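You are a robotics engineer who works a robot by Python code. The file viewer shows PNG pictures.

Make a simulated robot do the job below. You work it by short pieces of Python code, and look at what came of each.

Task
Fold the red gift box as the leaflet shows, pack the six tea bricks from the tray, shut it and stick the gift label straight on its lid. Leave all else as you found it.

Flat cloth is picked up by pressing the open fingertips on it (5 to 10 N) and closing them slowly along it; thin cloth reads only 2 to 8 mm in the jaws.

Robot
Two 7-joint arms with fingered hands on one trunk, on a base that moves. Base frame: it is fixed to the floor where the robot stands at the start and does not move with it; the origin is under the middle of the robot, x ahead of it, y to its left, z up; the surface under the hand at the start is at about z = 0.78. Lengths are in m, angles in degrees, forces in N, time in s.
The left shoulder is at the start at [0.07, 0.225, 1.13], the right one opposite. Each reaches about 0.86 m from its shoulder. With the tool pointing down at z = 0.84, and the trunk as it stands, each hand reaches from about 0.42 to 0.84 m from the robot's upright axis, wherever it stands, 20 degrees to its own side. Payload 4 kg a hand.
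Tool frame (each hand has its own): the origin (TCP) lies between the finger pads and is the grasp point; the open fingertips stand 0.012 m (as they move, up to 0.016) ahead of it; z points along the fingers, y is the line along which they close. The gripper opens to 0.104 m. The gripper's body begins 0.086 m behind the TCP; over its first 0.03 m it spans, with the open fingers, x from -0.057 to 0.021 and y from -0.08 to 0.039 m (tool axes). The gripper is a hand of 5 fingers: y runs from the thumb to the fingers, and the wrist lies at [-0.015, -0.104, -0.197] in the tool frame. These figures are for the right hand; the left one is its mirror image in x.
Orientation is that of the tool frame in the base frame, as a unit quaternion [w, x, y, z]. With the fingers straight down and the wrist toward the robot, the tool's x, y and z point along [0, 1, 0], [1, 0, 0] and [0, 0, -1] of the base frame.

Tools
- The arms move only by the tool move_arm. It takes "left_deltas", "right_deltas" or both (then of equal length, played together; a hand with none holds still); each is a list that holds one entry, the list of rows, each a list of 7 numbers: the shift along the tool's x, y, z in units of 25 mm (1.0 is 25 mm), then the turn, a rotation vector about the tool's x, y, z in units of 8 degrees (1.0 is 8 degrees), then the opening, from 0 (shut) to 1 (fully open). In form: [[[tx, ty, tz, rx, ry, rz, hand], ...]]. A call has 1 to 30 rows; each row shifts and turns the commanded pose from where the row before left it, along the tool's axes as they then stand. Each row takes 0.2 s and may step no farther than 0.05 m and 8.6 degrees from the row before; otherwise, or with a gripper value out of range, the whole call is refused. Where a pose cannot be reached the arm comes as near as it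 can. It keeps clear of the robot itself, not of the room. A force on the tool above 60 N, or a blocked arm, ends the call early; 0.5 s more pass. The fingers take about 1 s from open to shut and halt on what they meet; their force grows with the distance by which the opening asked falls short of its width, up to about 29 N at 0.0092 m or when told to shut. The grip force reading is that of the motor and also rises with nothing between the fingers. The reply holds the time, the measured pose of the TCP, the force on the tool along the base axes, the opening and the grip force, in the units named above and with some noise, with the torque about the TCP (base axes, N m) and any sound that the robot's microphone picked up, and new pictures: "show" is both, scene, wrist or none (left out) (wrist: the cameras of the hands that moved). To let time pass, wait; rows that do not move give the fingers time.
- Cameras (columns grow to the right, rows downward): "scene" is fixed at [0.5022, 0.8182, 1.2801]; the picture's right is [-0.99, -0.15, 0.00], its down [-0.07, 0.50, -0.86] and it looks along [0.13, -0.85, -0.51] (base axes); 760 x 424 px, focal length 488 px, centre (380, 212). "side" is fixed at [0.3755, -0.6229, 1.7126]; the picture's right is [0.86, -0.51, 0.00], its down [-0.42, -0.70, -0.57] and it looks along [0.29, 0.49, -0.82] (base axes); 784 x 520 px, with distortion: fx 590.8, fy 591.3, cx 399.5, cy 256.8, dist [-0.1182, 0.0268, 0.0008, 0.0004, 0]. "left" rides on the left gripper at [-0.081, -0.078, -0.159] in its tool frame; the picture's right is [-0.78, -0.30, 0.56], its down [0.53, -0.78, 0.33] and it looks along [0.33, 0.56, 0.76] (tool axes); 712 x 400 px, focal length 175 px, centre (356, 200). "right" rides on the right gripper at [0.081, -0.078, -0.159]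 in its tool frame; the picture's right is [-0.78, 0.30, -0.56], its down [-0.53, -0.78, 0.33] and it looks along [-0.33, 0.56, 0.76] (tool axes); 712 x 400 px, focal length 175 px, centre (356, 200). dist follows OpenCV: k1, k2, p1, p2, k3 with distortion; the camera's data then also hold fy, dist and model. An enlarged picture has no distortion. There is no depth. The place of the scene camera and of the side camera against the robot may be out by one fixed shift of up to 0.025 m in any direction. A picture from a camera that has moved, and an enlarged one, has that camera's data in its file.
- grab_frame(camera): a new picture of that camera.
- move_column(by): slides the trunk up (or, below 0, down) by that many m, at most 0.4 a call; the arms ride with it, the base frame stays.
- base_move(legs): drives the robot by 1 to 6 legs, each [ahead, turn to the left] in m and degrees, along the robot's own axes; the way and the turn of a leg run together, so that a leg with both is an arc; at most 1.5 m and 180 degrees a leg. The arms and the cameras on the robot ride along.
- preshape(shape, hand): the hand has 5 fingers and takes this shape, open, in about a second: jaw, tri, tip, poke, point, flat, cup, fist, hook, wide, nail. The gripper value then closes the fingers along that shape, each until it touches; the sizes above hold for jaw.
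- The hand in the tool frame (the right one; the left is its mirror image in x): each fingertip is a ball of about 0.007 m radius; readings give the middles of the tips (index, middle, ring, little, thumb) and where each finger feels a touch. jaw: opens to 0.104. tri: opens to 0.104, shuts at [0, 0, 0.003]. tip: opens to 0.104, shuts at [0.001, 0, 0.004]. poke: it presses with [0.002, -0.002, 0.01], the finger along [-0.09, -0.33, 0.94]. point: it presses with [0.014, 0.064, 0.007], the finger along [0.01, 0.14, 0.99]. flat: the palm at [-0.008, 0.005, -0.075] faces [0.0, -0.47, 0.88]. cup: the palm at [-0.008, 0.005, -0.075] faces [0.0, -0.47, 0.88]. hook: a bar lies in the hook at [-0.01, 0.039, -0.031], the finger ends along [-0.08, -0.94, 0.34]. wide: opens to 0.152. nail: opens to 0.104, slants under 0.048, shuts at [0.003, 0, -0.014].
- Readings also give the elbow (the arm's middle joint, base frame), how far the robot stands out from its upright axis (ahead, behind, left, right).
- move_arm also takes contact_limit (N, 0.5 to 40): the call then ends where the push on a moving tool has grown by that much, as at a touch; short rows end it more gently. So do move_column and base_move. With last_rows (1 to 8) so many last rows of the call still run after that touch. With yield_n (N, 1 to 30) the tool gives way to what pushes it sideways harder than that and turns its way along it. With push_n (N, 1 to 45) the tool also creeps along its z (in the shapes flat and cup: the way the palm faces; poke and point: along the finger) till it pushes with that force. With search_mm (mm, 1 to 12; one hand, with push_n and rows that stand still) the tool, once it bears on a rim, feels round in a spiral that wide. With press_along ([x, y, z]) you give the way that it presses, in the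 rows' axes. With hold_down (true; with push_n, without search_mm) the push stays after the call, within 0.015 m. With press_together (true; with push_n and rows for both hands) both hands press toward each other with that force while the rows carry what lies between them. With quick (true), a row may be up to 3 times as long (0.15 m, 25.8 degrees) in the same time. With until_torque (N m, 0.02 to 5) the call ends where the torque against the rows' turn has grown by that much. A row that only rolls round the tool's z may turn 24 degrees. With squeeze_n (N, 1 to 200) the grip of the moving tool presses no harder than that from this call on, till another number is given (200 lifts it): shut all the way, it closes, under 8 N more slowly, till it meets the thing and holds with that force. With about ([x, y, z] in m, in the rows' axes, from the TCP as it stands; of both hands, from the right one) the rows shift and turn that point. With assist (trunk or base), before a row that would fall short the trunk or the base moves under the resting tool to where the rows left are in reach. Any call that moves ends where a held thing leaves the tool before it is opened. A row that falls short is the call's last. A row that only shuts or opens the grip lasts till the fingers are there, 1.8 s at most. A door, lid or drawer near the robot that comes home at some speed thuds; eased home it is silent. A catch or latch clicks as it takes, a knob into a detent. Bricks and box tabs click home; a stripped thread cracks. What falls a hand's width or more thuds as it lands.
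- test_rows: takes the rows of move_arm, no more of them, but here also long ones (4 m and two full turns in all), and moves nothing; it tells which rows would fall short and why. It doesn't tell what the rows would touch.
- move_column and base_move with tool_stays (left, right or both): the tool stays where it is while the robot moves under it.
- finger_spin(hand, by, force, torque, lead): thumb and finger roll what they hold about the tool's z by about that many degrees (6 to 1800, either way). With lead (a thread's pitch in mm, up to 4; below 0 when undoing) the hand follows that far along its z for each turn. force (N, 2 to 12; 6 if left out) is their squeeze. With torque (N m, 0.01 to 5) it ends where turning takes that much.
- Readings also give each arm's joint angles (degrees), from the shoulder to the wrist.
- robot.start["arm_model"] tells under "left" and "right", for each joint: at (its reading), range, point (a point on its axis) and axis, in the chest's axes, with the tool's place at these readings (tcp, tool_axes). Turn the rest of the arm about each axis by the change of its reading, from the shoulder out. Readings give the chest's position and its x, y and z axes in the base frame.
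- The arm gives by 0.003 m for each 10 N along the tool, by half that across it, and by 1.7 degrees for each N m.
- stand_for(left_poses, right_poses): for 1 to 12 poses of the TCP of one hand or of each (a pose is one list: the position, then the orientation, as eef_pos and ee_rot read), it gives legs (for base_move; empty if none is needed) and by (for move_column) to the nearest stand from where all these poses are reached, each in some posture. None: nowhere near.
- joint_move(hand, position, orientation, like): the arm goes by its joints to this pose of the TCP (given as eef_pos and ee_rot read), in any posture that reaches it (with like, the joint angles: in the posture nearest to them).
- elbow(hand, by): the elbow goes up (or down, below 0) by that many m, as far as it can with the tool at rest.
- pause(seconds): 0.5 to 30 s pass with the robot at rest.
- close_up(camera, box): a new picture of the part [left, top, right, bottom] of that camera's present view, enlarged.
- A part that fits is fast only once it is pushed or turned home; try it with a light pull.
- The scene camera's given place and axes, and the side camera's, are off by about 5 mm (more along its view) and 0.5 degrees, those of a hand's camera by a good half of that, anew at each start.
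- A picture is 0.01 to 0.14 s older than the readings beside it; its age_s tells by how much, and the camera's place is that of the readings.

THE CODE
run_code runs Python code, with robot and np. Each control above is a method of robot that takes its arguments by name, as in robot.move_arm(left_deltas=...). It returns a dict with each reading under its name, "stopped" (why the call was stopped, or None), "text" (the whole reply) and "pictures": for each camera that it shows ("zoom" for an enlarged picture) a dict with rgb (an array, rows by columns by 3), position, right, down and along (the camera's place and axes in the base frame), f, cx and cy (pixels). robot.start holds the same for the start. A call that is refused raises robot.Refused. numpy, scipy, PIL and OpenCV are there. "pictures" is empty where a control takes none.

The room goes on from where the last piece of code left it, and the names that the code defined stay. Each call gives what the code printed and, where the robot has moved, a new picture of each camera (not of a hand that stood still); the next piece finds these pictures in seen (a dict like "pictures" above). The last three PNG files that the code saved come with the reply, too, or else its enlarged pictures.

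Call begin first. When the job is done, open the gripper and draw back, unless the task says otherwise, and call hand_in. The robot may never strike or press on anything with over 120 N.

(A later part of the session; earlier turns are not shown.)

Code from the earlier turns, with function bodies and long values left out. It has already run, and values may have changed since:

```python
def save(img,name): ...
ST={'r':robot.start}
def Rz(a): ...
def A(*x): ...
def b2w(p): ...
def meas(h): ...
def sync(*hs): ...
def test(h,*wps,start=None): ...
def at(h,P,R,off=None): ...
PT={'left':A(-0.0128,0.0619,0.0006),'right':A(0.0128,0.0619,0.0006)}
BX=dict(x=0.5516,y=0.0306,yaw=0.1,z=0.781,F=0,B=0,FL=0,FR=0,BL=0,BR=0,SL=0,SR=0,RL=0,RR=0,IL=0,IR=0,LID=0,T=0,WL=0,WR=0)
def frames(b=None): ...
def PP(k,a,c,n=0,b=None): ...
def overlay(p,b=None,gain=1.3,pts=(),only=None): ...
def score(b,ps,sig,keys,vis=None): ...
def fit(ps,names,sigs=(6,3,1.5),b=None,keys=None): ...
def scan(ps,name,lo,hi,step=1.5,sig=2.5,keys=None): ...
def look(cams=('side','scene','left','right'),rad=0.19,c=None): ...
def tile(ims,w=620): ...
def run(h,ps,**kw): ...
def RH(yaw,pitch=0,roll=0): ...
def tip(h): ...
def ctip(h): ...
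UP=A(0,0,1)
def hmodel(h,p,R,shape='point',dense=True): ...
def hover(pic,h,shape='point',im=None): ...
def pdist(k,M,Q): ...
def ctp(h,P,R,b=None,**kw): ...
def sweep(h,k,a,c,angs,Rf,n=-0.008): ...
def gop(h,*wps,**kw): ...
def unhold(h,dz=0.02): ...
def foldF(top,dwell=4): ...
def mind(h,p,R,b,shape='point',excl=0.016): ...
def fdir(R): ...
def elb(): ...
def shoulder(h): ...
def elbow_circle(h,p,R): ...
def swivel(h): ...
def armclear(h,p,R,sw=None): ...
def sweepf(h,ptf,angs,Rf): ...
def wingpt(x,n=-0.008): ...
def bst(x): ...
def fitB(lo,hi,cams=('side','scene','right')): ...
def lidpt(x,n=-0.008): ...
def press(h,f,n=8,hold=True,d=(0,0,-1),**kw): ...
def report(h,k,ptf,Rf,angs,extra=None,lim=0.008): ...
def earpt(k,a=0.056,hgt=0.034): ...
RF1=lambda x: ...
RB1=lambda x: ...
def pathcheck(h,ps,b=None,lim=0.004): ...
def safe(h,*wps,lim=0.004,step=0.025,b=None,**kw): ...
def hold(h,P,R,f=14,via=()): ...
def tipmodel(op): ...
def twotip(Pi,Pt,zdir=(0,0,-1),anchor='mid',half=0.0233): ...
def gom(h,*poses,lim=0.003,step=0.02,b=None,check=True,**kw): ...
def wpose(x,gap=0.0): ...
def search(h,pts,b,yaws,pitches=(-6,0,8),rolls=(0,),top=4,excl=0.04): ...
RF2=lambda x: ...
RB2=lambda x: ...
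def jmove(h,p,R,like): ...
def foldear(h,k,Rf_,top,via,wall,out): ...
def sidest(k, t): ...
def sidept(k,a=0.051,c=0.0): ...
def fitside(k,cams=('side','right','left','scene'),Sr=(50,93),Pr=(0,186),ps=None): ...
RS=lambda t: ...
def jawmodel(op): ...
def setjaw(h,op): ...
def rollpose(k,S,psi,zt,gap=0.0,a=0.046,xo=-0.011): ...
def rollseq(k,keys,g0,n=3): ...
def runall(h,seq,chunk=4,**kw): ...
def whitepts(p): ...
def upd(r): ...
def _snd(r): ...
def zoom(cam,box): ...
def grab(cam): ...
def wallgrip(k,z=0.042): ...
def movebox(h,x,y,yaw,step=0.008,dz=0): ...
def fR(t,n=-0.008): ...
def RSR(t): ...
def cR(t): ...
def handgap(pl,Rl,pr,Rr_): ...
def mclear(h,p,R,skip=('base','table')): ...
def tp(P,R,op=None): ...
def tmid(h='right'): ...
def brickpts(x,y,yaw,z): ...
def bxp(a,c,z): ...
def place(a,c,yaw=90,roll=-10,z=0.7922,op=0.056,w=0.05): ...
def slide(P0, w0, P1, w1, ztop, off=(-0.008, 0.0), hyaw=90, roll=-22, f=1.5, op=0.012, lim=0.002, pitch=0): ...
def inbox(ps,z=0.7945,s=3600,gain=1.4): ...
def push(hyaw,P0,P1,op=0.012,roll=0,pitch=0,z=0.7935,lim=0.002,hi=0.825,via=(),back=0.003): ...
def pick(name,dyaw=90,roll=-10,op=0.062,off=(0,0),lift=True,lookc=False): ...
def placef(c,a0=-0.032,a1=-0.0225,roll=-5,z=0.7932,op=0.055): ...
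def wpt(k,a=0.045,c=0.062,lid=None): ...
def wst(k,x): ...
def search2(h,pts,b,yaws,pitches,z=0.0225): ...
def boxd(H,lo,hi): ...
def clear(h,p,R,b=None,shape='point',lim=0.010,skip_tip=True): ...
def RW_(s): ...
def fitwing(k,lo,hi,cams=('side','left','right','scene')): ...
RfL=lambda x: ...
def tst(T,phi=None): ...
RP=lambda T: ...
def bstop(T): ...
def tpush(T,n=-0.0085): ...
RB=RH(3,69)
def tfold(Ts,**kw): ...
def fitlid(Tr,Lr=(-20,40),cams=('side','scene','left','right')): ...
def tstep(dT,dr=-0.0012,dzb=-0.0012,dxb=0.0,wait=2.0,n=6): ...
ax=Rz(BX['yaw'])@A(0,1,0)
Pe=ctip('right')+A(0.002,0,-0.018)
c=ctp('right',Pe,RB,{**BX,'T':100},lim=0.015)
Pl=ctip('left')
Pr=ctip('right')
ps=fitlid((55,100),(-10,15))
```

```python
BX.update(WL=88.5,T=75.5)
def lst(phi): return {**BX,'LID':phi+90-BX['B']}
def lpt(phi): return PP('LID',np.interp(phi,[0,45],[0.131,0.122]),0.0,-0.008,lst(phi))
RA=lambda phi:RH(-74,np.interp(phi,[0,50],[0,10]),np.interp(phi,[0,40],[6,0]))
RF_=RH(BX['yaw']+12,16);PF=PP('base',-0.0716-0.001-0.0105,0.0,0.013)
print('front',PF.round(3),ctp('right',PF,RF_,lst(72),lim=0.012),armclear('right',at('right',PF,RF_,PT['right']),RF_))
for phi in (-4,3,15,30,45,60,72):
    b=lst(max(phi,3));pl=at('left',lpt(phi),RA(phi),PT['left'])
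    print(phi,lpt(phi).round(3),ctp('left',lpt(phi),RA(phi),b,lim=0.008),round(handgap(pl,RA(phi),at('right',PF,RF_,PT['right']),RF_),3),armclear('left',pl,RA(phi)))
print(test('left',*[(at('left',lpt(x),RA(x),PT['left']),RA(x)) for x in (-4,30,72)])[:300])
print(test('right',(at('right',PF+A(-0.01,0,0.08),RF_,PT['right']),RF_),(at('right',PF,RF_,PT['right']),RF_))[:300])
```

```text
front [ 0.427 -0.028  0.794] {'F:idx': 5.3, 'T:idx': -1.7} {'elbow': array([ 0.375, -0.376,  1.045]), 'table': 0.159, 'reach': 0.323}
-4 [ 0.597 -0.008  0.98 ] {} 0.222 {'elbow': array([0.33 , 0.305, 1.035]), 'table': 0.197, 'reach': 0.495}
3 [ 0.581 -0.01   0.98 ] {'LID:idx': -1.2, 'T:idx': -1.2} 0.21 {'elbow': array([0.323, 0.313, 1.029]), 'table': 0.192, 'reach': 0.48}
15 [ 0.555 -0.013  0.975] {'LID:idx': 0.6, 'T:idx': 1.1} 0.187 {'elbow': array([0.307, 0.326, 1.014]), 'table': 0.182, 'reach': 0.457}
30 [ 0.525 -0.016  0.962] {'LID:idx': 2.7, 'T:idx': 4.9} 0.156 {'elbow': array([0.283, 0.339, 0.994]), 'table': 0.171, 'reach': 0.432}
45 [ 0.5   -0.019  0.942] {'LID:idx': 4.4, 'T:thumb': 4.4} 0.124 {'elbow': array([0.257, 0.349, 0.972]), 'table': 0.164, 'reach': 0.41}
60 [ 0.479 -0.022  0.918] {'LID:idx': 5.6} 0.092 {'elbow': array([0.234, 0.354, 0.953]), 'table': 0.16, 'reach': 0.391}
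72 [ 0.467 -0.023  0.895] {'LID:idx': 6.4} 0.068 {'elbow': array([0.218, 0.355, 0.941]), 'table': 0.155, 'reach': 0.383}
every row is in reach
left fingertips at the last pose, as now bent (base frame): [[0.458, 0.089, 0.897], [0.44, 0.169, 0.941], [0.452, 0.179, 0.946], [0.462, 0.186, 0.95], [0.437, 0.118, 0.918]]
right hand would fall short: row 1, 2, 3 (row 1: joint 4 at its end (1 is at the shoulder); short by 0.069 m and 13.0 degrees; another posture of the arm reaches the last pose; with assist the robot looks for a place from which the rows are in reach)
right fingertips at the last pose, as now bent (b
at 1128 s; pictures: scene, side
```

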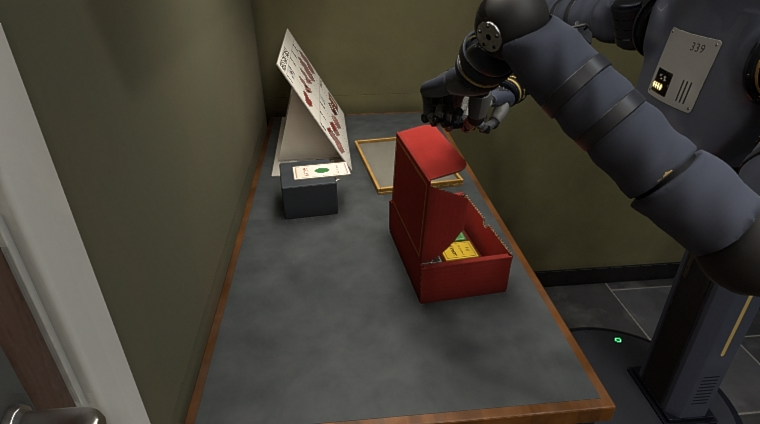

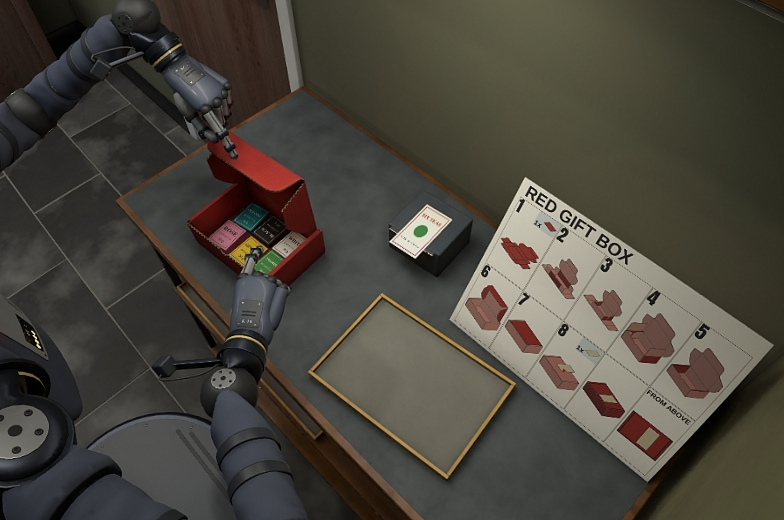

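```python
def lpt(phi): return PP('LID',np.interp(phi,[3,45],[0.133,0.119]),0.0,-0.008,lst(phi))
safe('left',(A(0.60,-0.005,1.035),RA(0)),(lpt(-5),),lim=0.002)
def lidto(phis,wait=1.0):
    r=run('left',sweepf('left',lpt,phis,RA),quiet=True);r=upd(robot.pause(seconds=wait))
    BX['LID']=phis[-1]+90-BX['B']-3
    ps=look(('side','scene','left','right'),rad=0.16,c=PP('base',0,0,0.09))
    best=max(np.arange(-0.03,0.013,0.003),key=lambda z:score({**BX,'x':BX['x']+z},ps,3,['base','F','SL','SR','RL','RR']));BX['x']+=float(best)
    fit(ps,['x','y','yaw'],sigs=(3,),keys=['base','F','SL','SR','RL','RR'])
    scan(ps,'LID',BX['LID']-15,BX['LID']+10,keys=['LID','WL','WR','T'])
    fit(ps,['x','y','yaw','B','LID','T'],sigs=(2.5,1.5))
    ql=np.linalg.inv(frames()['LID'])@A(*tip('left'),1);print('  F',b2w(r['left_force']).round(1),'on LID',ql[:3].round(4));return ps
ps=lidto(list(np.arange(-3,20.1,1.5)))
ps=lidto(list(np.arange(21,36.1,1.5)))
save(tile([overlay(p) for p in ps],w=780),'a.png')
```

```text
{'x': 0.501, 'y': -0.0201, 'yaw': 5.5}
{'x': 0.5017, 'y': -0.0196, 'yaw': 5.7, 'B': 91.5, 'LID': 13.9, 'T': 74.9}
  F [ 1.  -0.2  1.4] on LID [ 0.1281  0.0016 -0.0083]
{'x': 0.457, 'y': -0.0245, 'yaw': 15.8}
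{'x': 0.4566, 'y': -0.0239, 'yaw': 15.6, 'B': 91.1, 'LID': 14.9, 'T': 75.9}
  F [0.9 0.3 0.3] on LID [ 0.1066 -0.0089 -0.0078]
at 1139 s; pictures: scene, left, side, a.png
```

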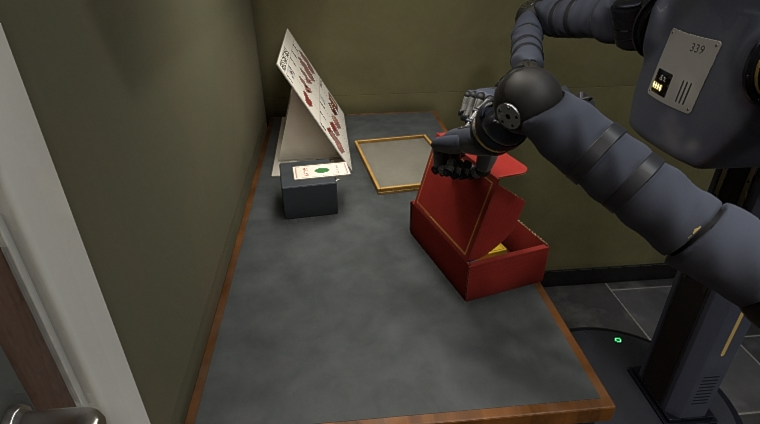

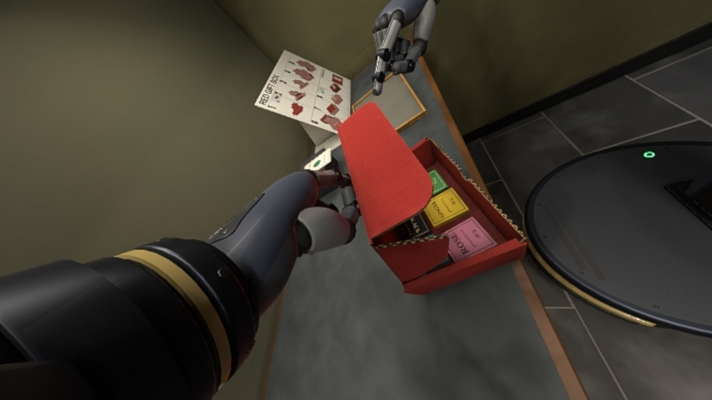

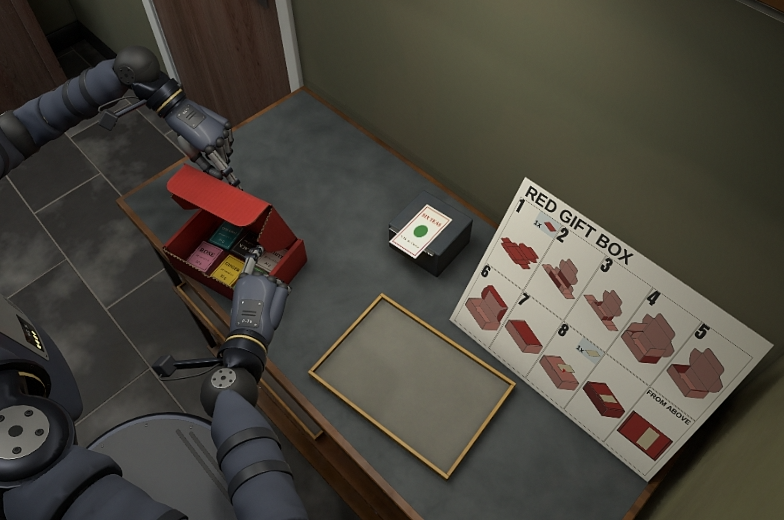

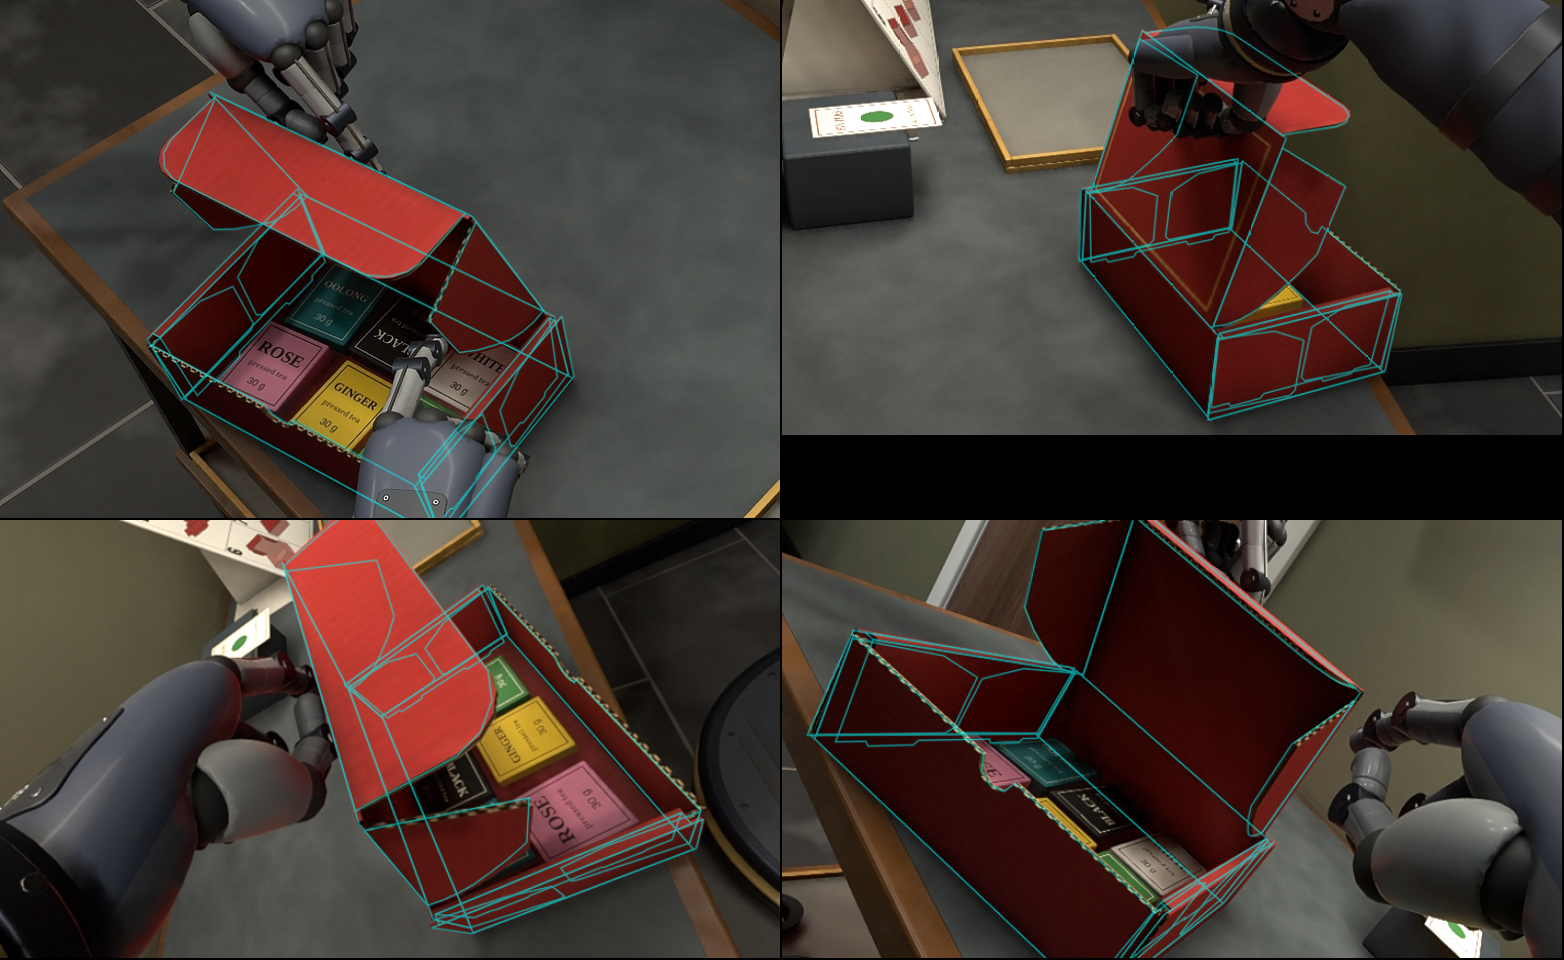

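```python
n=frames()['LID'][:3,2];P=ctip('left')
gop('left',(P-0.02*n,),(P-0.04*n+0.02*UP,),step=0.008,quiet=True)
r=upd(robot.move_column(by=0.10));sync();print(r['chest position'],r['stopped']);elb()
ps=look(('side','scene','left','right'),rad=0.16,c=PP('base',0,0,0.09));scan(ps,'LID',-5,20,keys=['LID','WL','WR','T']);fit(ps,['x','y','yaw','B','LID','T','F'],sigs=(2.5,1.5))
RF_=RH(BX['yaw']+8,18);PF=PP('base',-0.0716-0.001-0.02,0.05,0.015)
print(PF,ctp('right',PF,RF_,lim=0.02),armclear('right',at('right',PF,RF_,PT['right']),RF_))
W=[(A(0.40,-0.12,0.95),RH(35,25)),(PF+A(-0.02,0,0.07),RF_),(PF,RF_),(PF+A(0.07,0.01,0),RH(10,18))]
print(test('right',*[(at('right',P,R,PT['right']),R) for P,R in W])[:400])
```

```text
[0.0152, -0.0884, 1.2339] None
elbows [0.292 0.344 1.115] [ 0.169 -0.627  1.191]
{'x': 0.456, 'y': -0.0242, 'yaw': 15.6, 'B': 91.1, 'LID': 6.3, 'T': 75.3, 'F': 88.0}
[ 0.3534 -0.0009  0.796 ] {'F:idx': 15.2, 'table:idx': 19.9} {'elbow': array([ 0.359, -0.298,  1.089]), 'table': 0.196, 'reach': 0.376}
right hand would fall short: row 1 (row 1: joint 4 at its end (1 is at the shoulder); short by 0.063 m and 8.0 degrees; another posture of the arm reaches the last pose; with assist the robot looks for a place from which the rows are in reach)
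right fingertips at the last pose, as now bent (base frame): [[0.407, 0.109, 0.798], [0.339, 0.054, 0.829], [0.343, 0.039, 0.834], [0.346, 0.027, 0.838], [0
at 1142 s; pictures: scene, right, left, side, 1461_zoom.png, 1463_zoom.png, 1465_zoom.png
```

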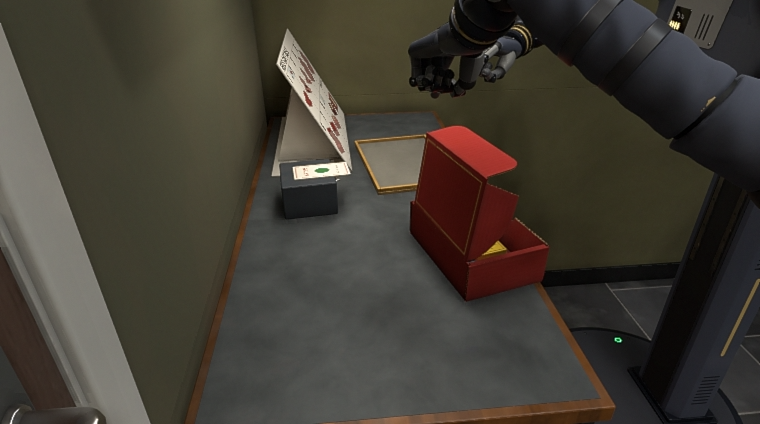

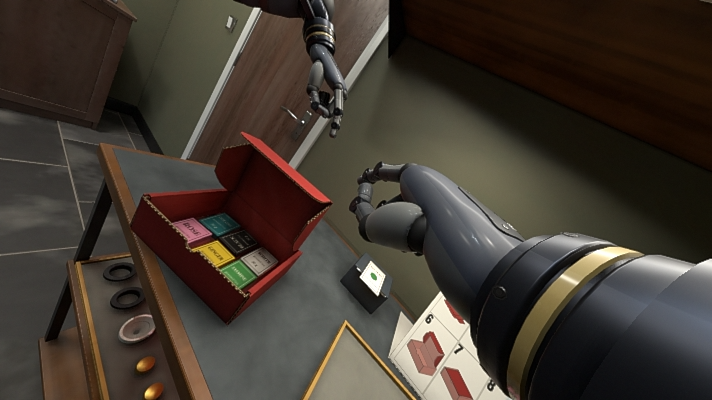

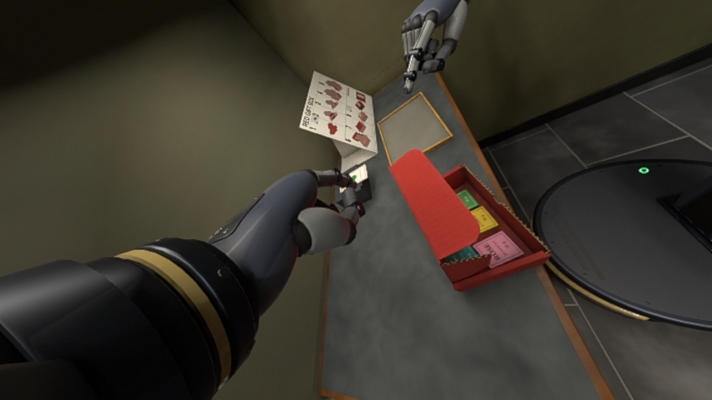

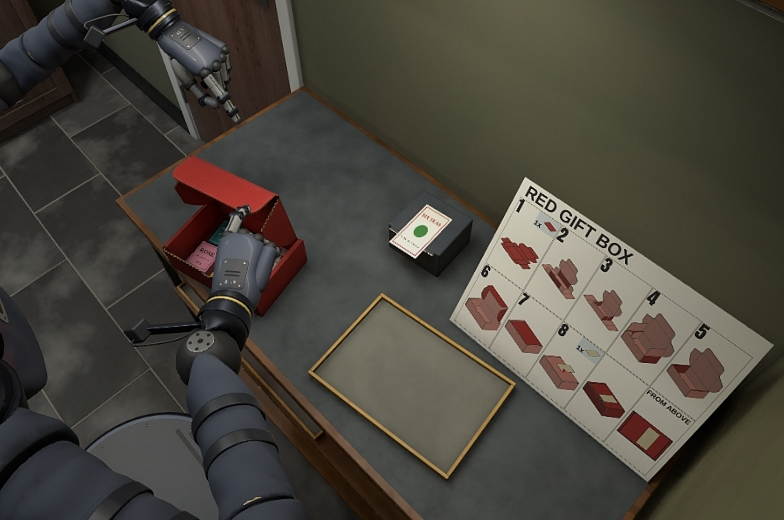

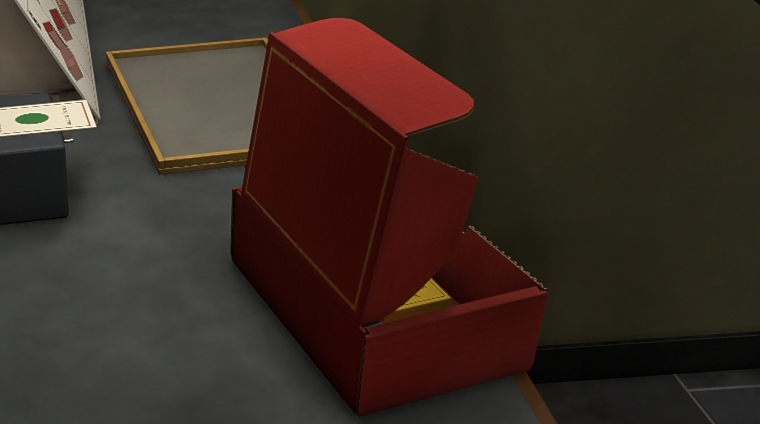

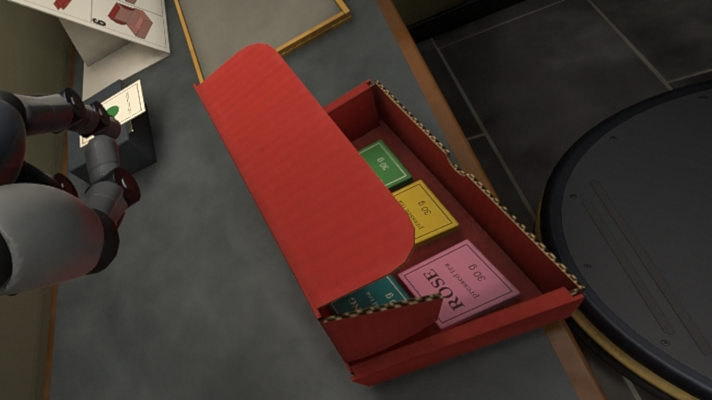

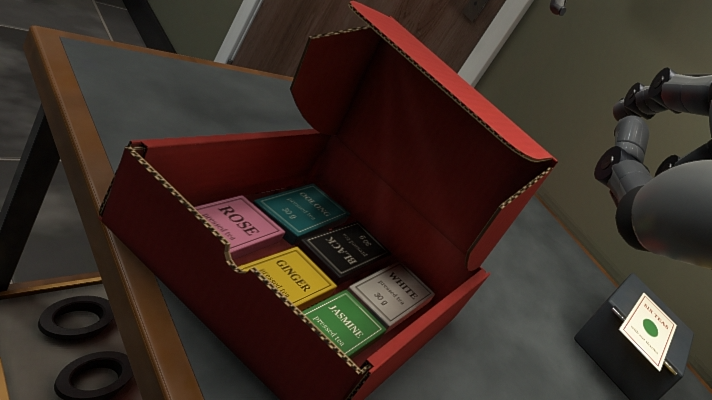

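```python
W=[(A(0.44,-0.20,0.86),RH(38,30)),(A(0.385,-0.17,0.81),RH(28,20)),(A(0.345,-0.08,0.805),RF_),(PF,RF_)]
print([armclear('right',at('right',P,R,PT['right']),R)['reach'] for P,R in W])
tx=test('right',*[(at('right',P,R,PT['right']),R) for P,R in W]);print(tx[:300])
if tx.startswith('every'):
    safe('right',*W);elb()
    d=Rz(10)@A(1,0,0)
    gop('right',(PF+0.055*d,RH(16,18)),step=0.004,quiet=True)
    def fitbox(rng=0.05):
        ps=look(('side','scene','left','right'),rad=0.17,c=PP('base',0.01,0,0.07));K=['base','F','SL','SR','RL','RR','B','LID']
        best=max(((dx,dy,dw) for dx in np.arange(-0.01,rng,0.005) for dy in (-0.006,0,0.006) for dw in np.arange(-12,4.1,2)),key=lambda z:score({**BX,'x':BX['x']+z[0],'y':BX['y']+z[1],'yaw':BX['yaw']+z[2]},ps[:2],4,K))
        BX['x']+=float(best[0]);BX['y']+=float(best[1]);BX['yaw']+=float(best[2]);fit(ps,['x','y','yaw','LID'],sigs=(3,1.5));return ps
    ps=fitbox();save(tile([overlay(p) for p in ps],w=780),'a.png');print((np.linalg.inv(frames()['base'])@A(*tip('right'),1)).round(4))
```

```text
[0.355, 0.326, 0.33, 0.376]
every row is in reach
right fingertips at the last pose, as now bent (base frame): [[0.342, 0.082, 0.798], [0.288, 0.013, 0.83], [0.296, -0.001, 0.834], [0.301, -0.012, 0.839], [0.308, 0.063, 0.813]]
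elbows [0.292 0.344 1.115] [ 0.23  -0.419  0.966]
{'x': 0.4905, 'y': -0.019, 'yaw': 6.6, 'LID': 6.2}
[-0.081   0.0385  0.0159  1.    ]
at 1150 s; pictures: scene, right, side, a.png
```

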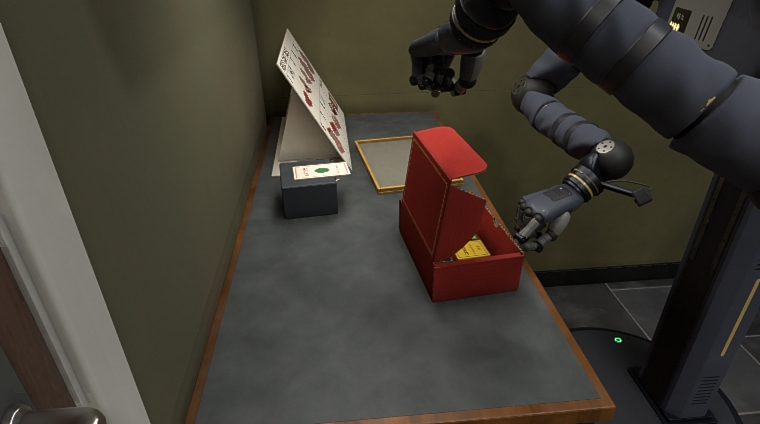

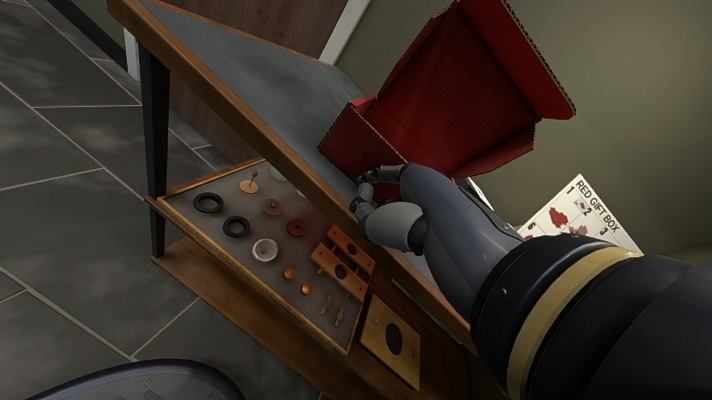

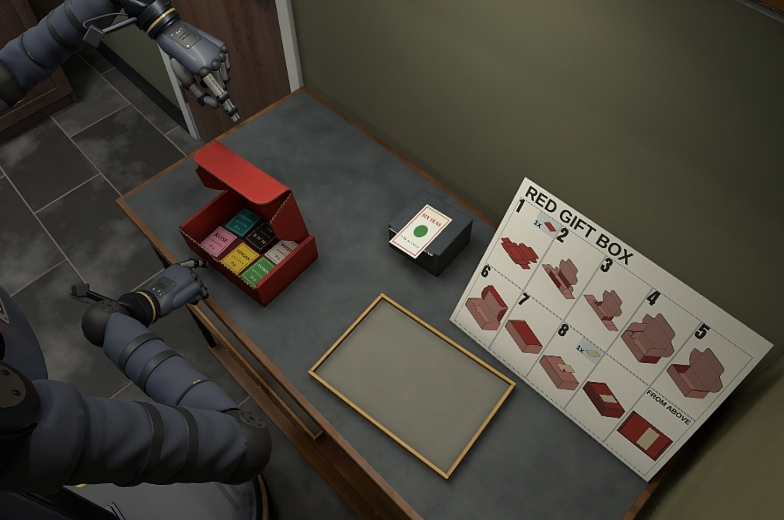

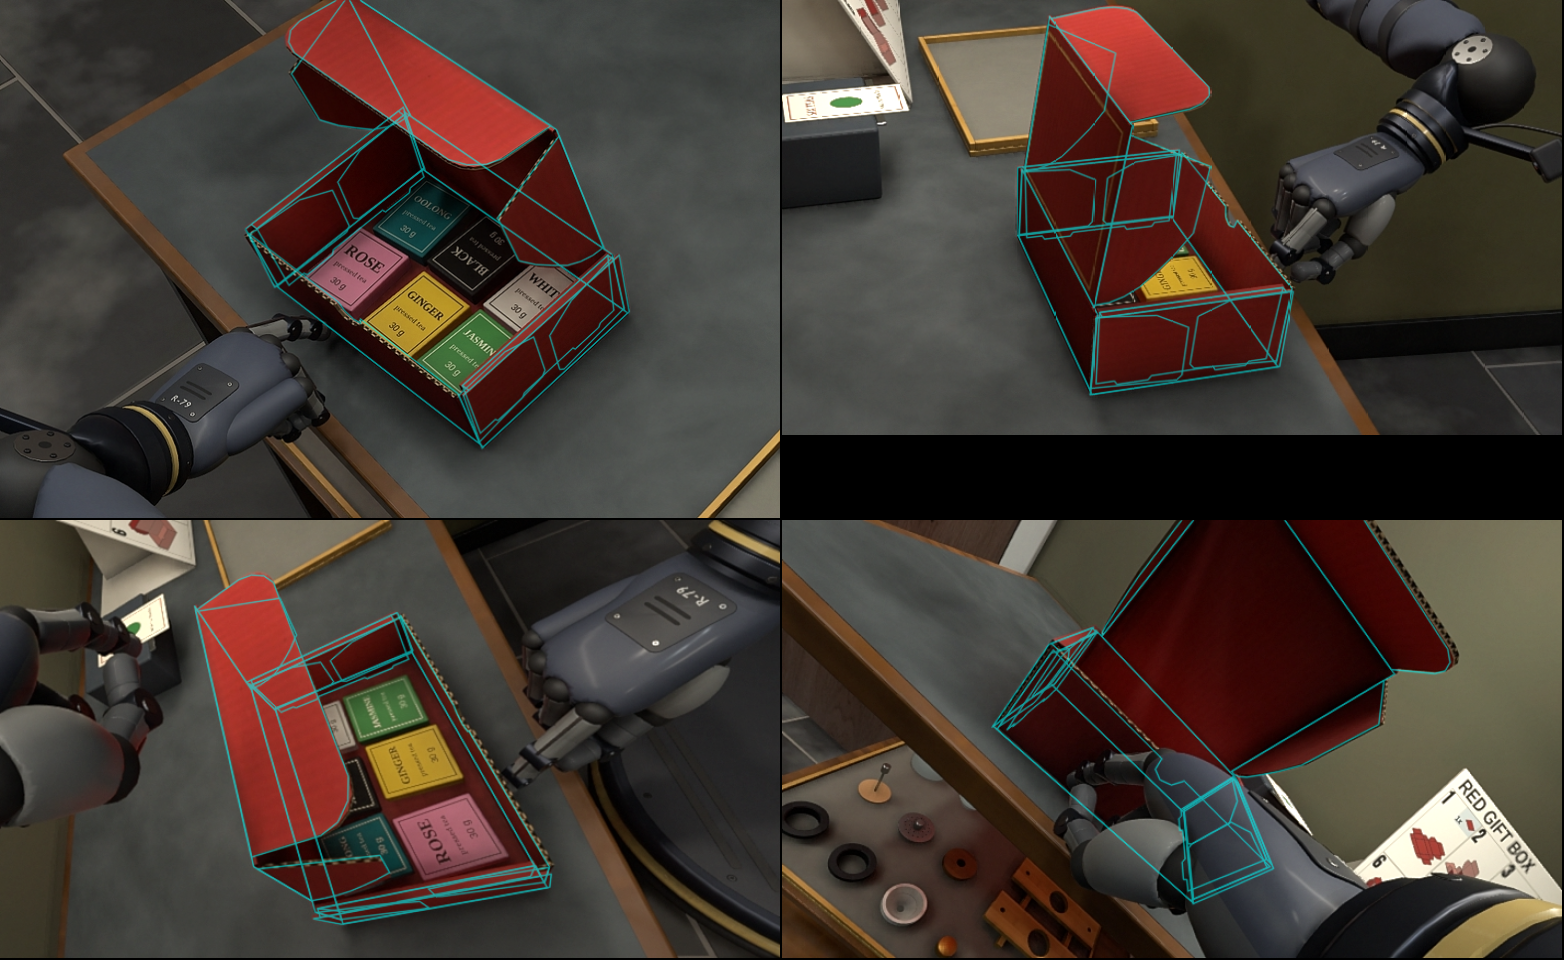

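```python
RF_=RH(16,23);P1=PP('base',-0.0855,0.03,0.015);P2=PP('base',-0.0855,0.0,0.015);P3=PP('base',-0.0822,0.0,0.015)
gop('right',(P1,RF_),(P2,),(P3,),step=0.006,quiet=True)
print(ctp('right',P3,RF_,lst(68),lim=0.02))
def lpt(phi): return PP('LID',np.interp(phi,[3,45],[0.130,0.122]),0.0,-0.008,lst(phi))
safe('left',(lpt(-1)+0.05*UP,RA(0)),(lpt(-1),),lim=0.002)
ps=lidto(list(np.arange(1,24.1,1.5)))
x0=BX['x']
if abs(x0-0.4905)<0.006: ps=lidto(list(np.arange(25,45.1,2)))
print(b2w(ST['r']['right_force']).round(1))
save(tile([overlay(p) for p in ps],w=780),'a.png')
```

```text
{'base:idx': 17.6, 'F:idx': 5.4, 'T:idx': 10.0, 'table:idx': 15.2}
{'x': 0.4907, 'y': -0.019, 'yaw': 6.8}
{'x': 0.4909, 'y': -0.0186, 'yaw': 6.7, 'B': 91.1, 'LID': 22.5, 'T': 73.9}
  F [1.  0.8 1. ] on LID [ 0.1273 -0.0027 -0.0067]
{'x': 0.4905, 'y': -0.0187, 'yaw': 6.8}
{'x': 0.4901, 'y': -0.0187, 'yaw': 6.5, 'B': 91.8, 'LID': 41.2, 'T': 76.0}
  F [ 0.7 -0.6  1.2] on LID [ 0.1236 -0.0008 -0.0074]
[-0.5 -0.6 -0.5]
at 1162 s; pictures: scene, right, left, side, a.png
```

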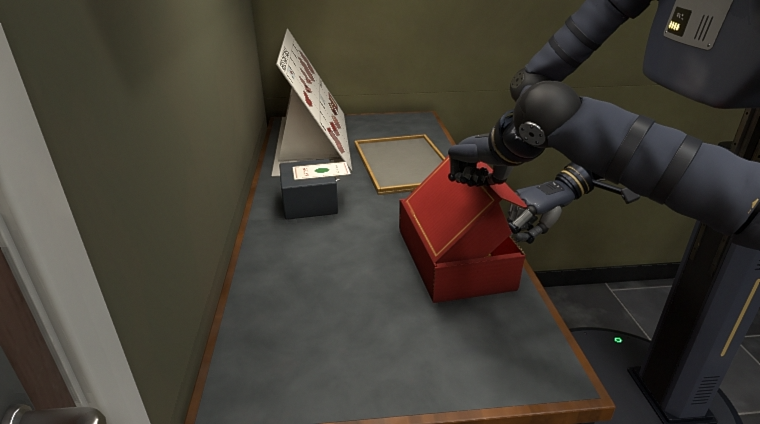

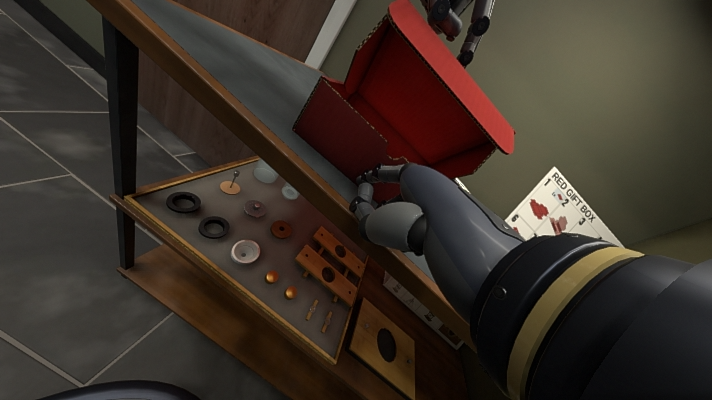

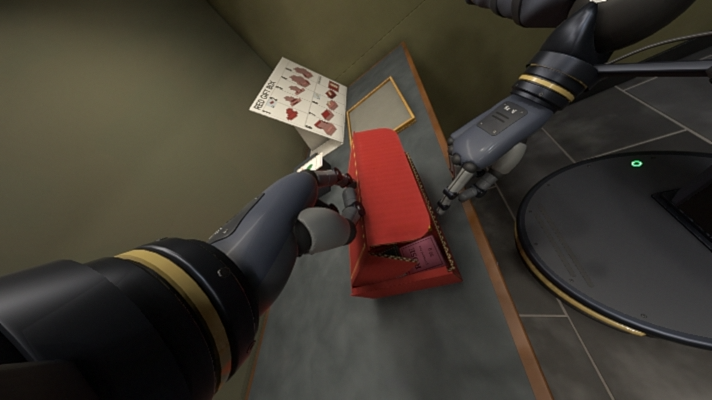

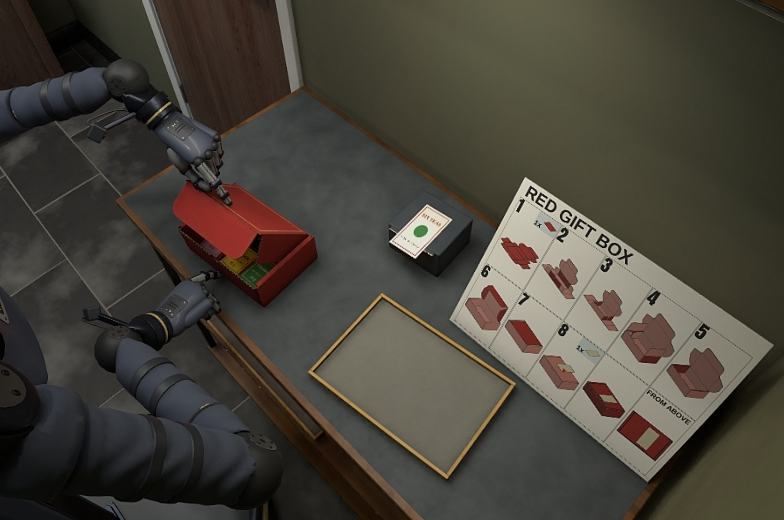

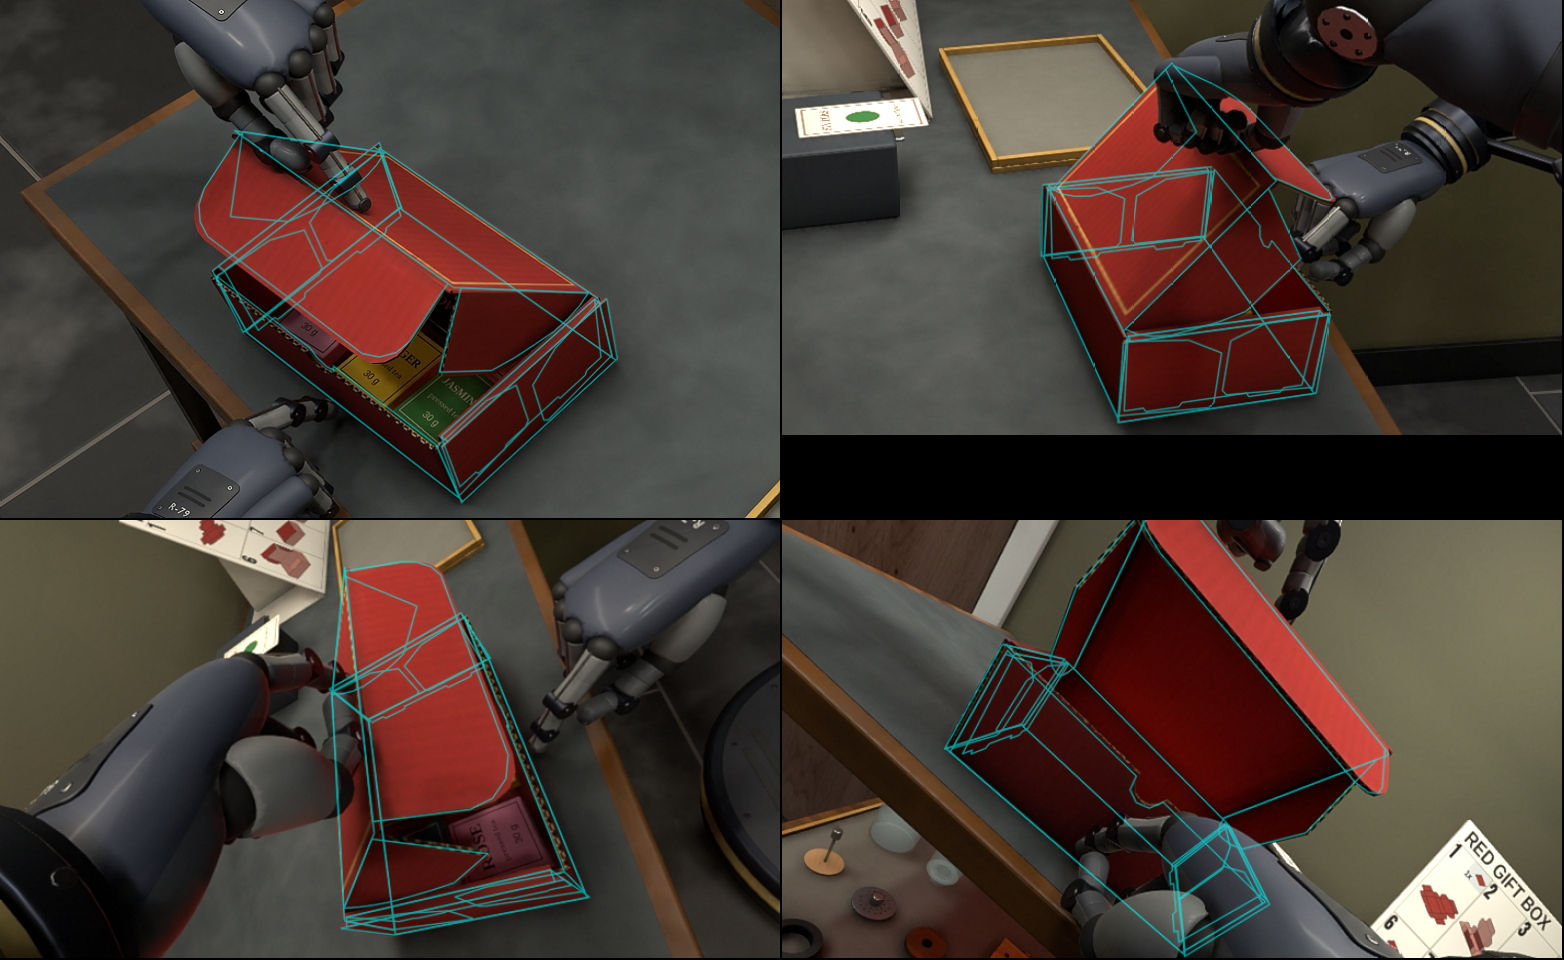

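```python
ps=lidto(list(np.arange(47,58.1,2)),wait=0.5)
ps=lidto(list(np.arange(59,71.1,2)),wait=7)
save(tile([overlay(p) for p in ps],w=780),'a.png')
run('left',sweepf('left',lpt,list(np.arange(67,33,-4.0)),RA),quiet=True)
gop('left',(ctip('left')+0.03*UP,),quiet=True)
ps=look(('side','scene','left','right'),rad=0.16,c=PP('base',0,0,0.07));scan(ps,'LID',25,70,keys=['LID','WL','WR','T']);fit(ps,['x','y','yaw','B','LID','T','F','WL','WR'],sigs=(2.5,1.5))
save(tile([overlay(p) for p in ps],w=780),'b.png')
```

```text
{'x': 0.4898, 'y': -0.019, 'yaw': 6.5}
{'x': 0.4897, 'y': -0.0185, 'yaw': 6.6, 'B': 91.0, 'LID': 53.4, 'T': 75.2}
  F [ 0.5 -0.5  1.1] on LID [ 0.1258 -0.0005 -0.0037]
{'x': 0.49, 'y': -0.0187, 'yaw': 6.6}
{'x': 0.4898, 'y': -0.0185, 'yaw': 6.6, 'B': 91.4, 'LID': 68.2, 'T': 71.8}
  F [ 0.2 -0.   0.7] on LID [ 0.1248  0.0016 -0.0064]
{'x': 0.4897, 'y': -0.0188, 'yaw': 6.7, 'B': 90.8, 'LID': 53.5, 'T': 72.4, 'F': 86.3, 'WL': 88.4, 'WR': 91.3}
at 1176 s; pictures: scene, left, side, a.png, b.png
```

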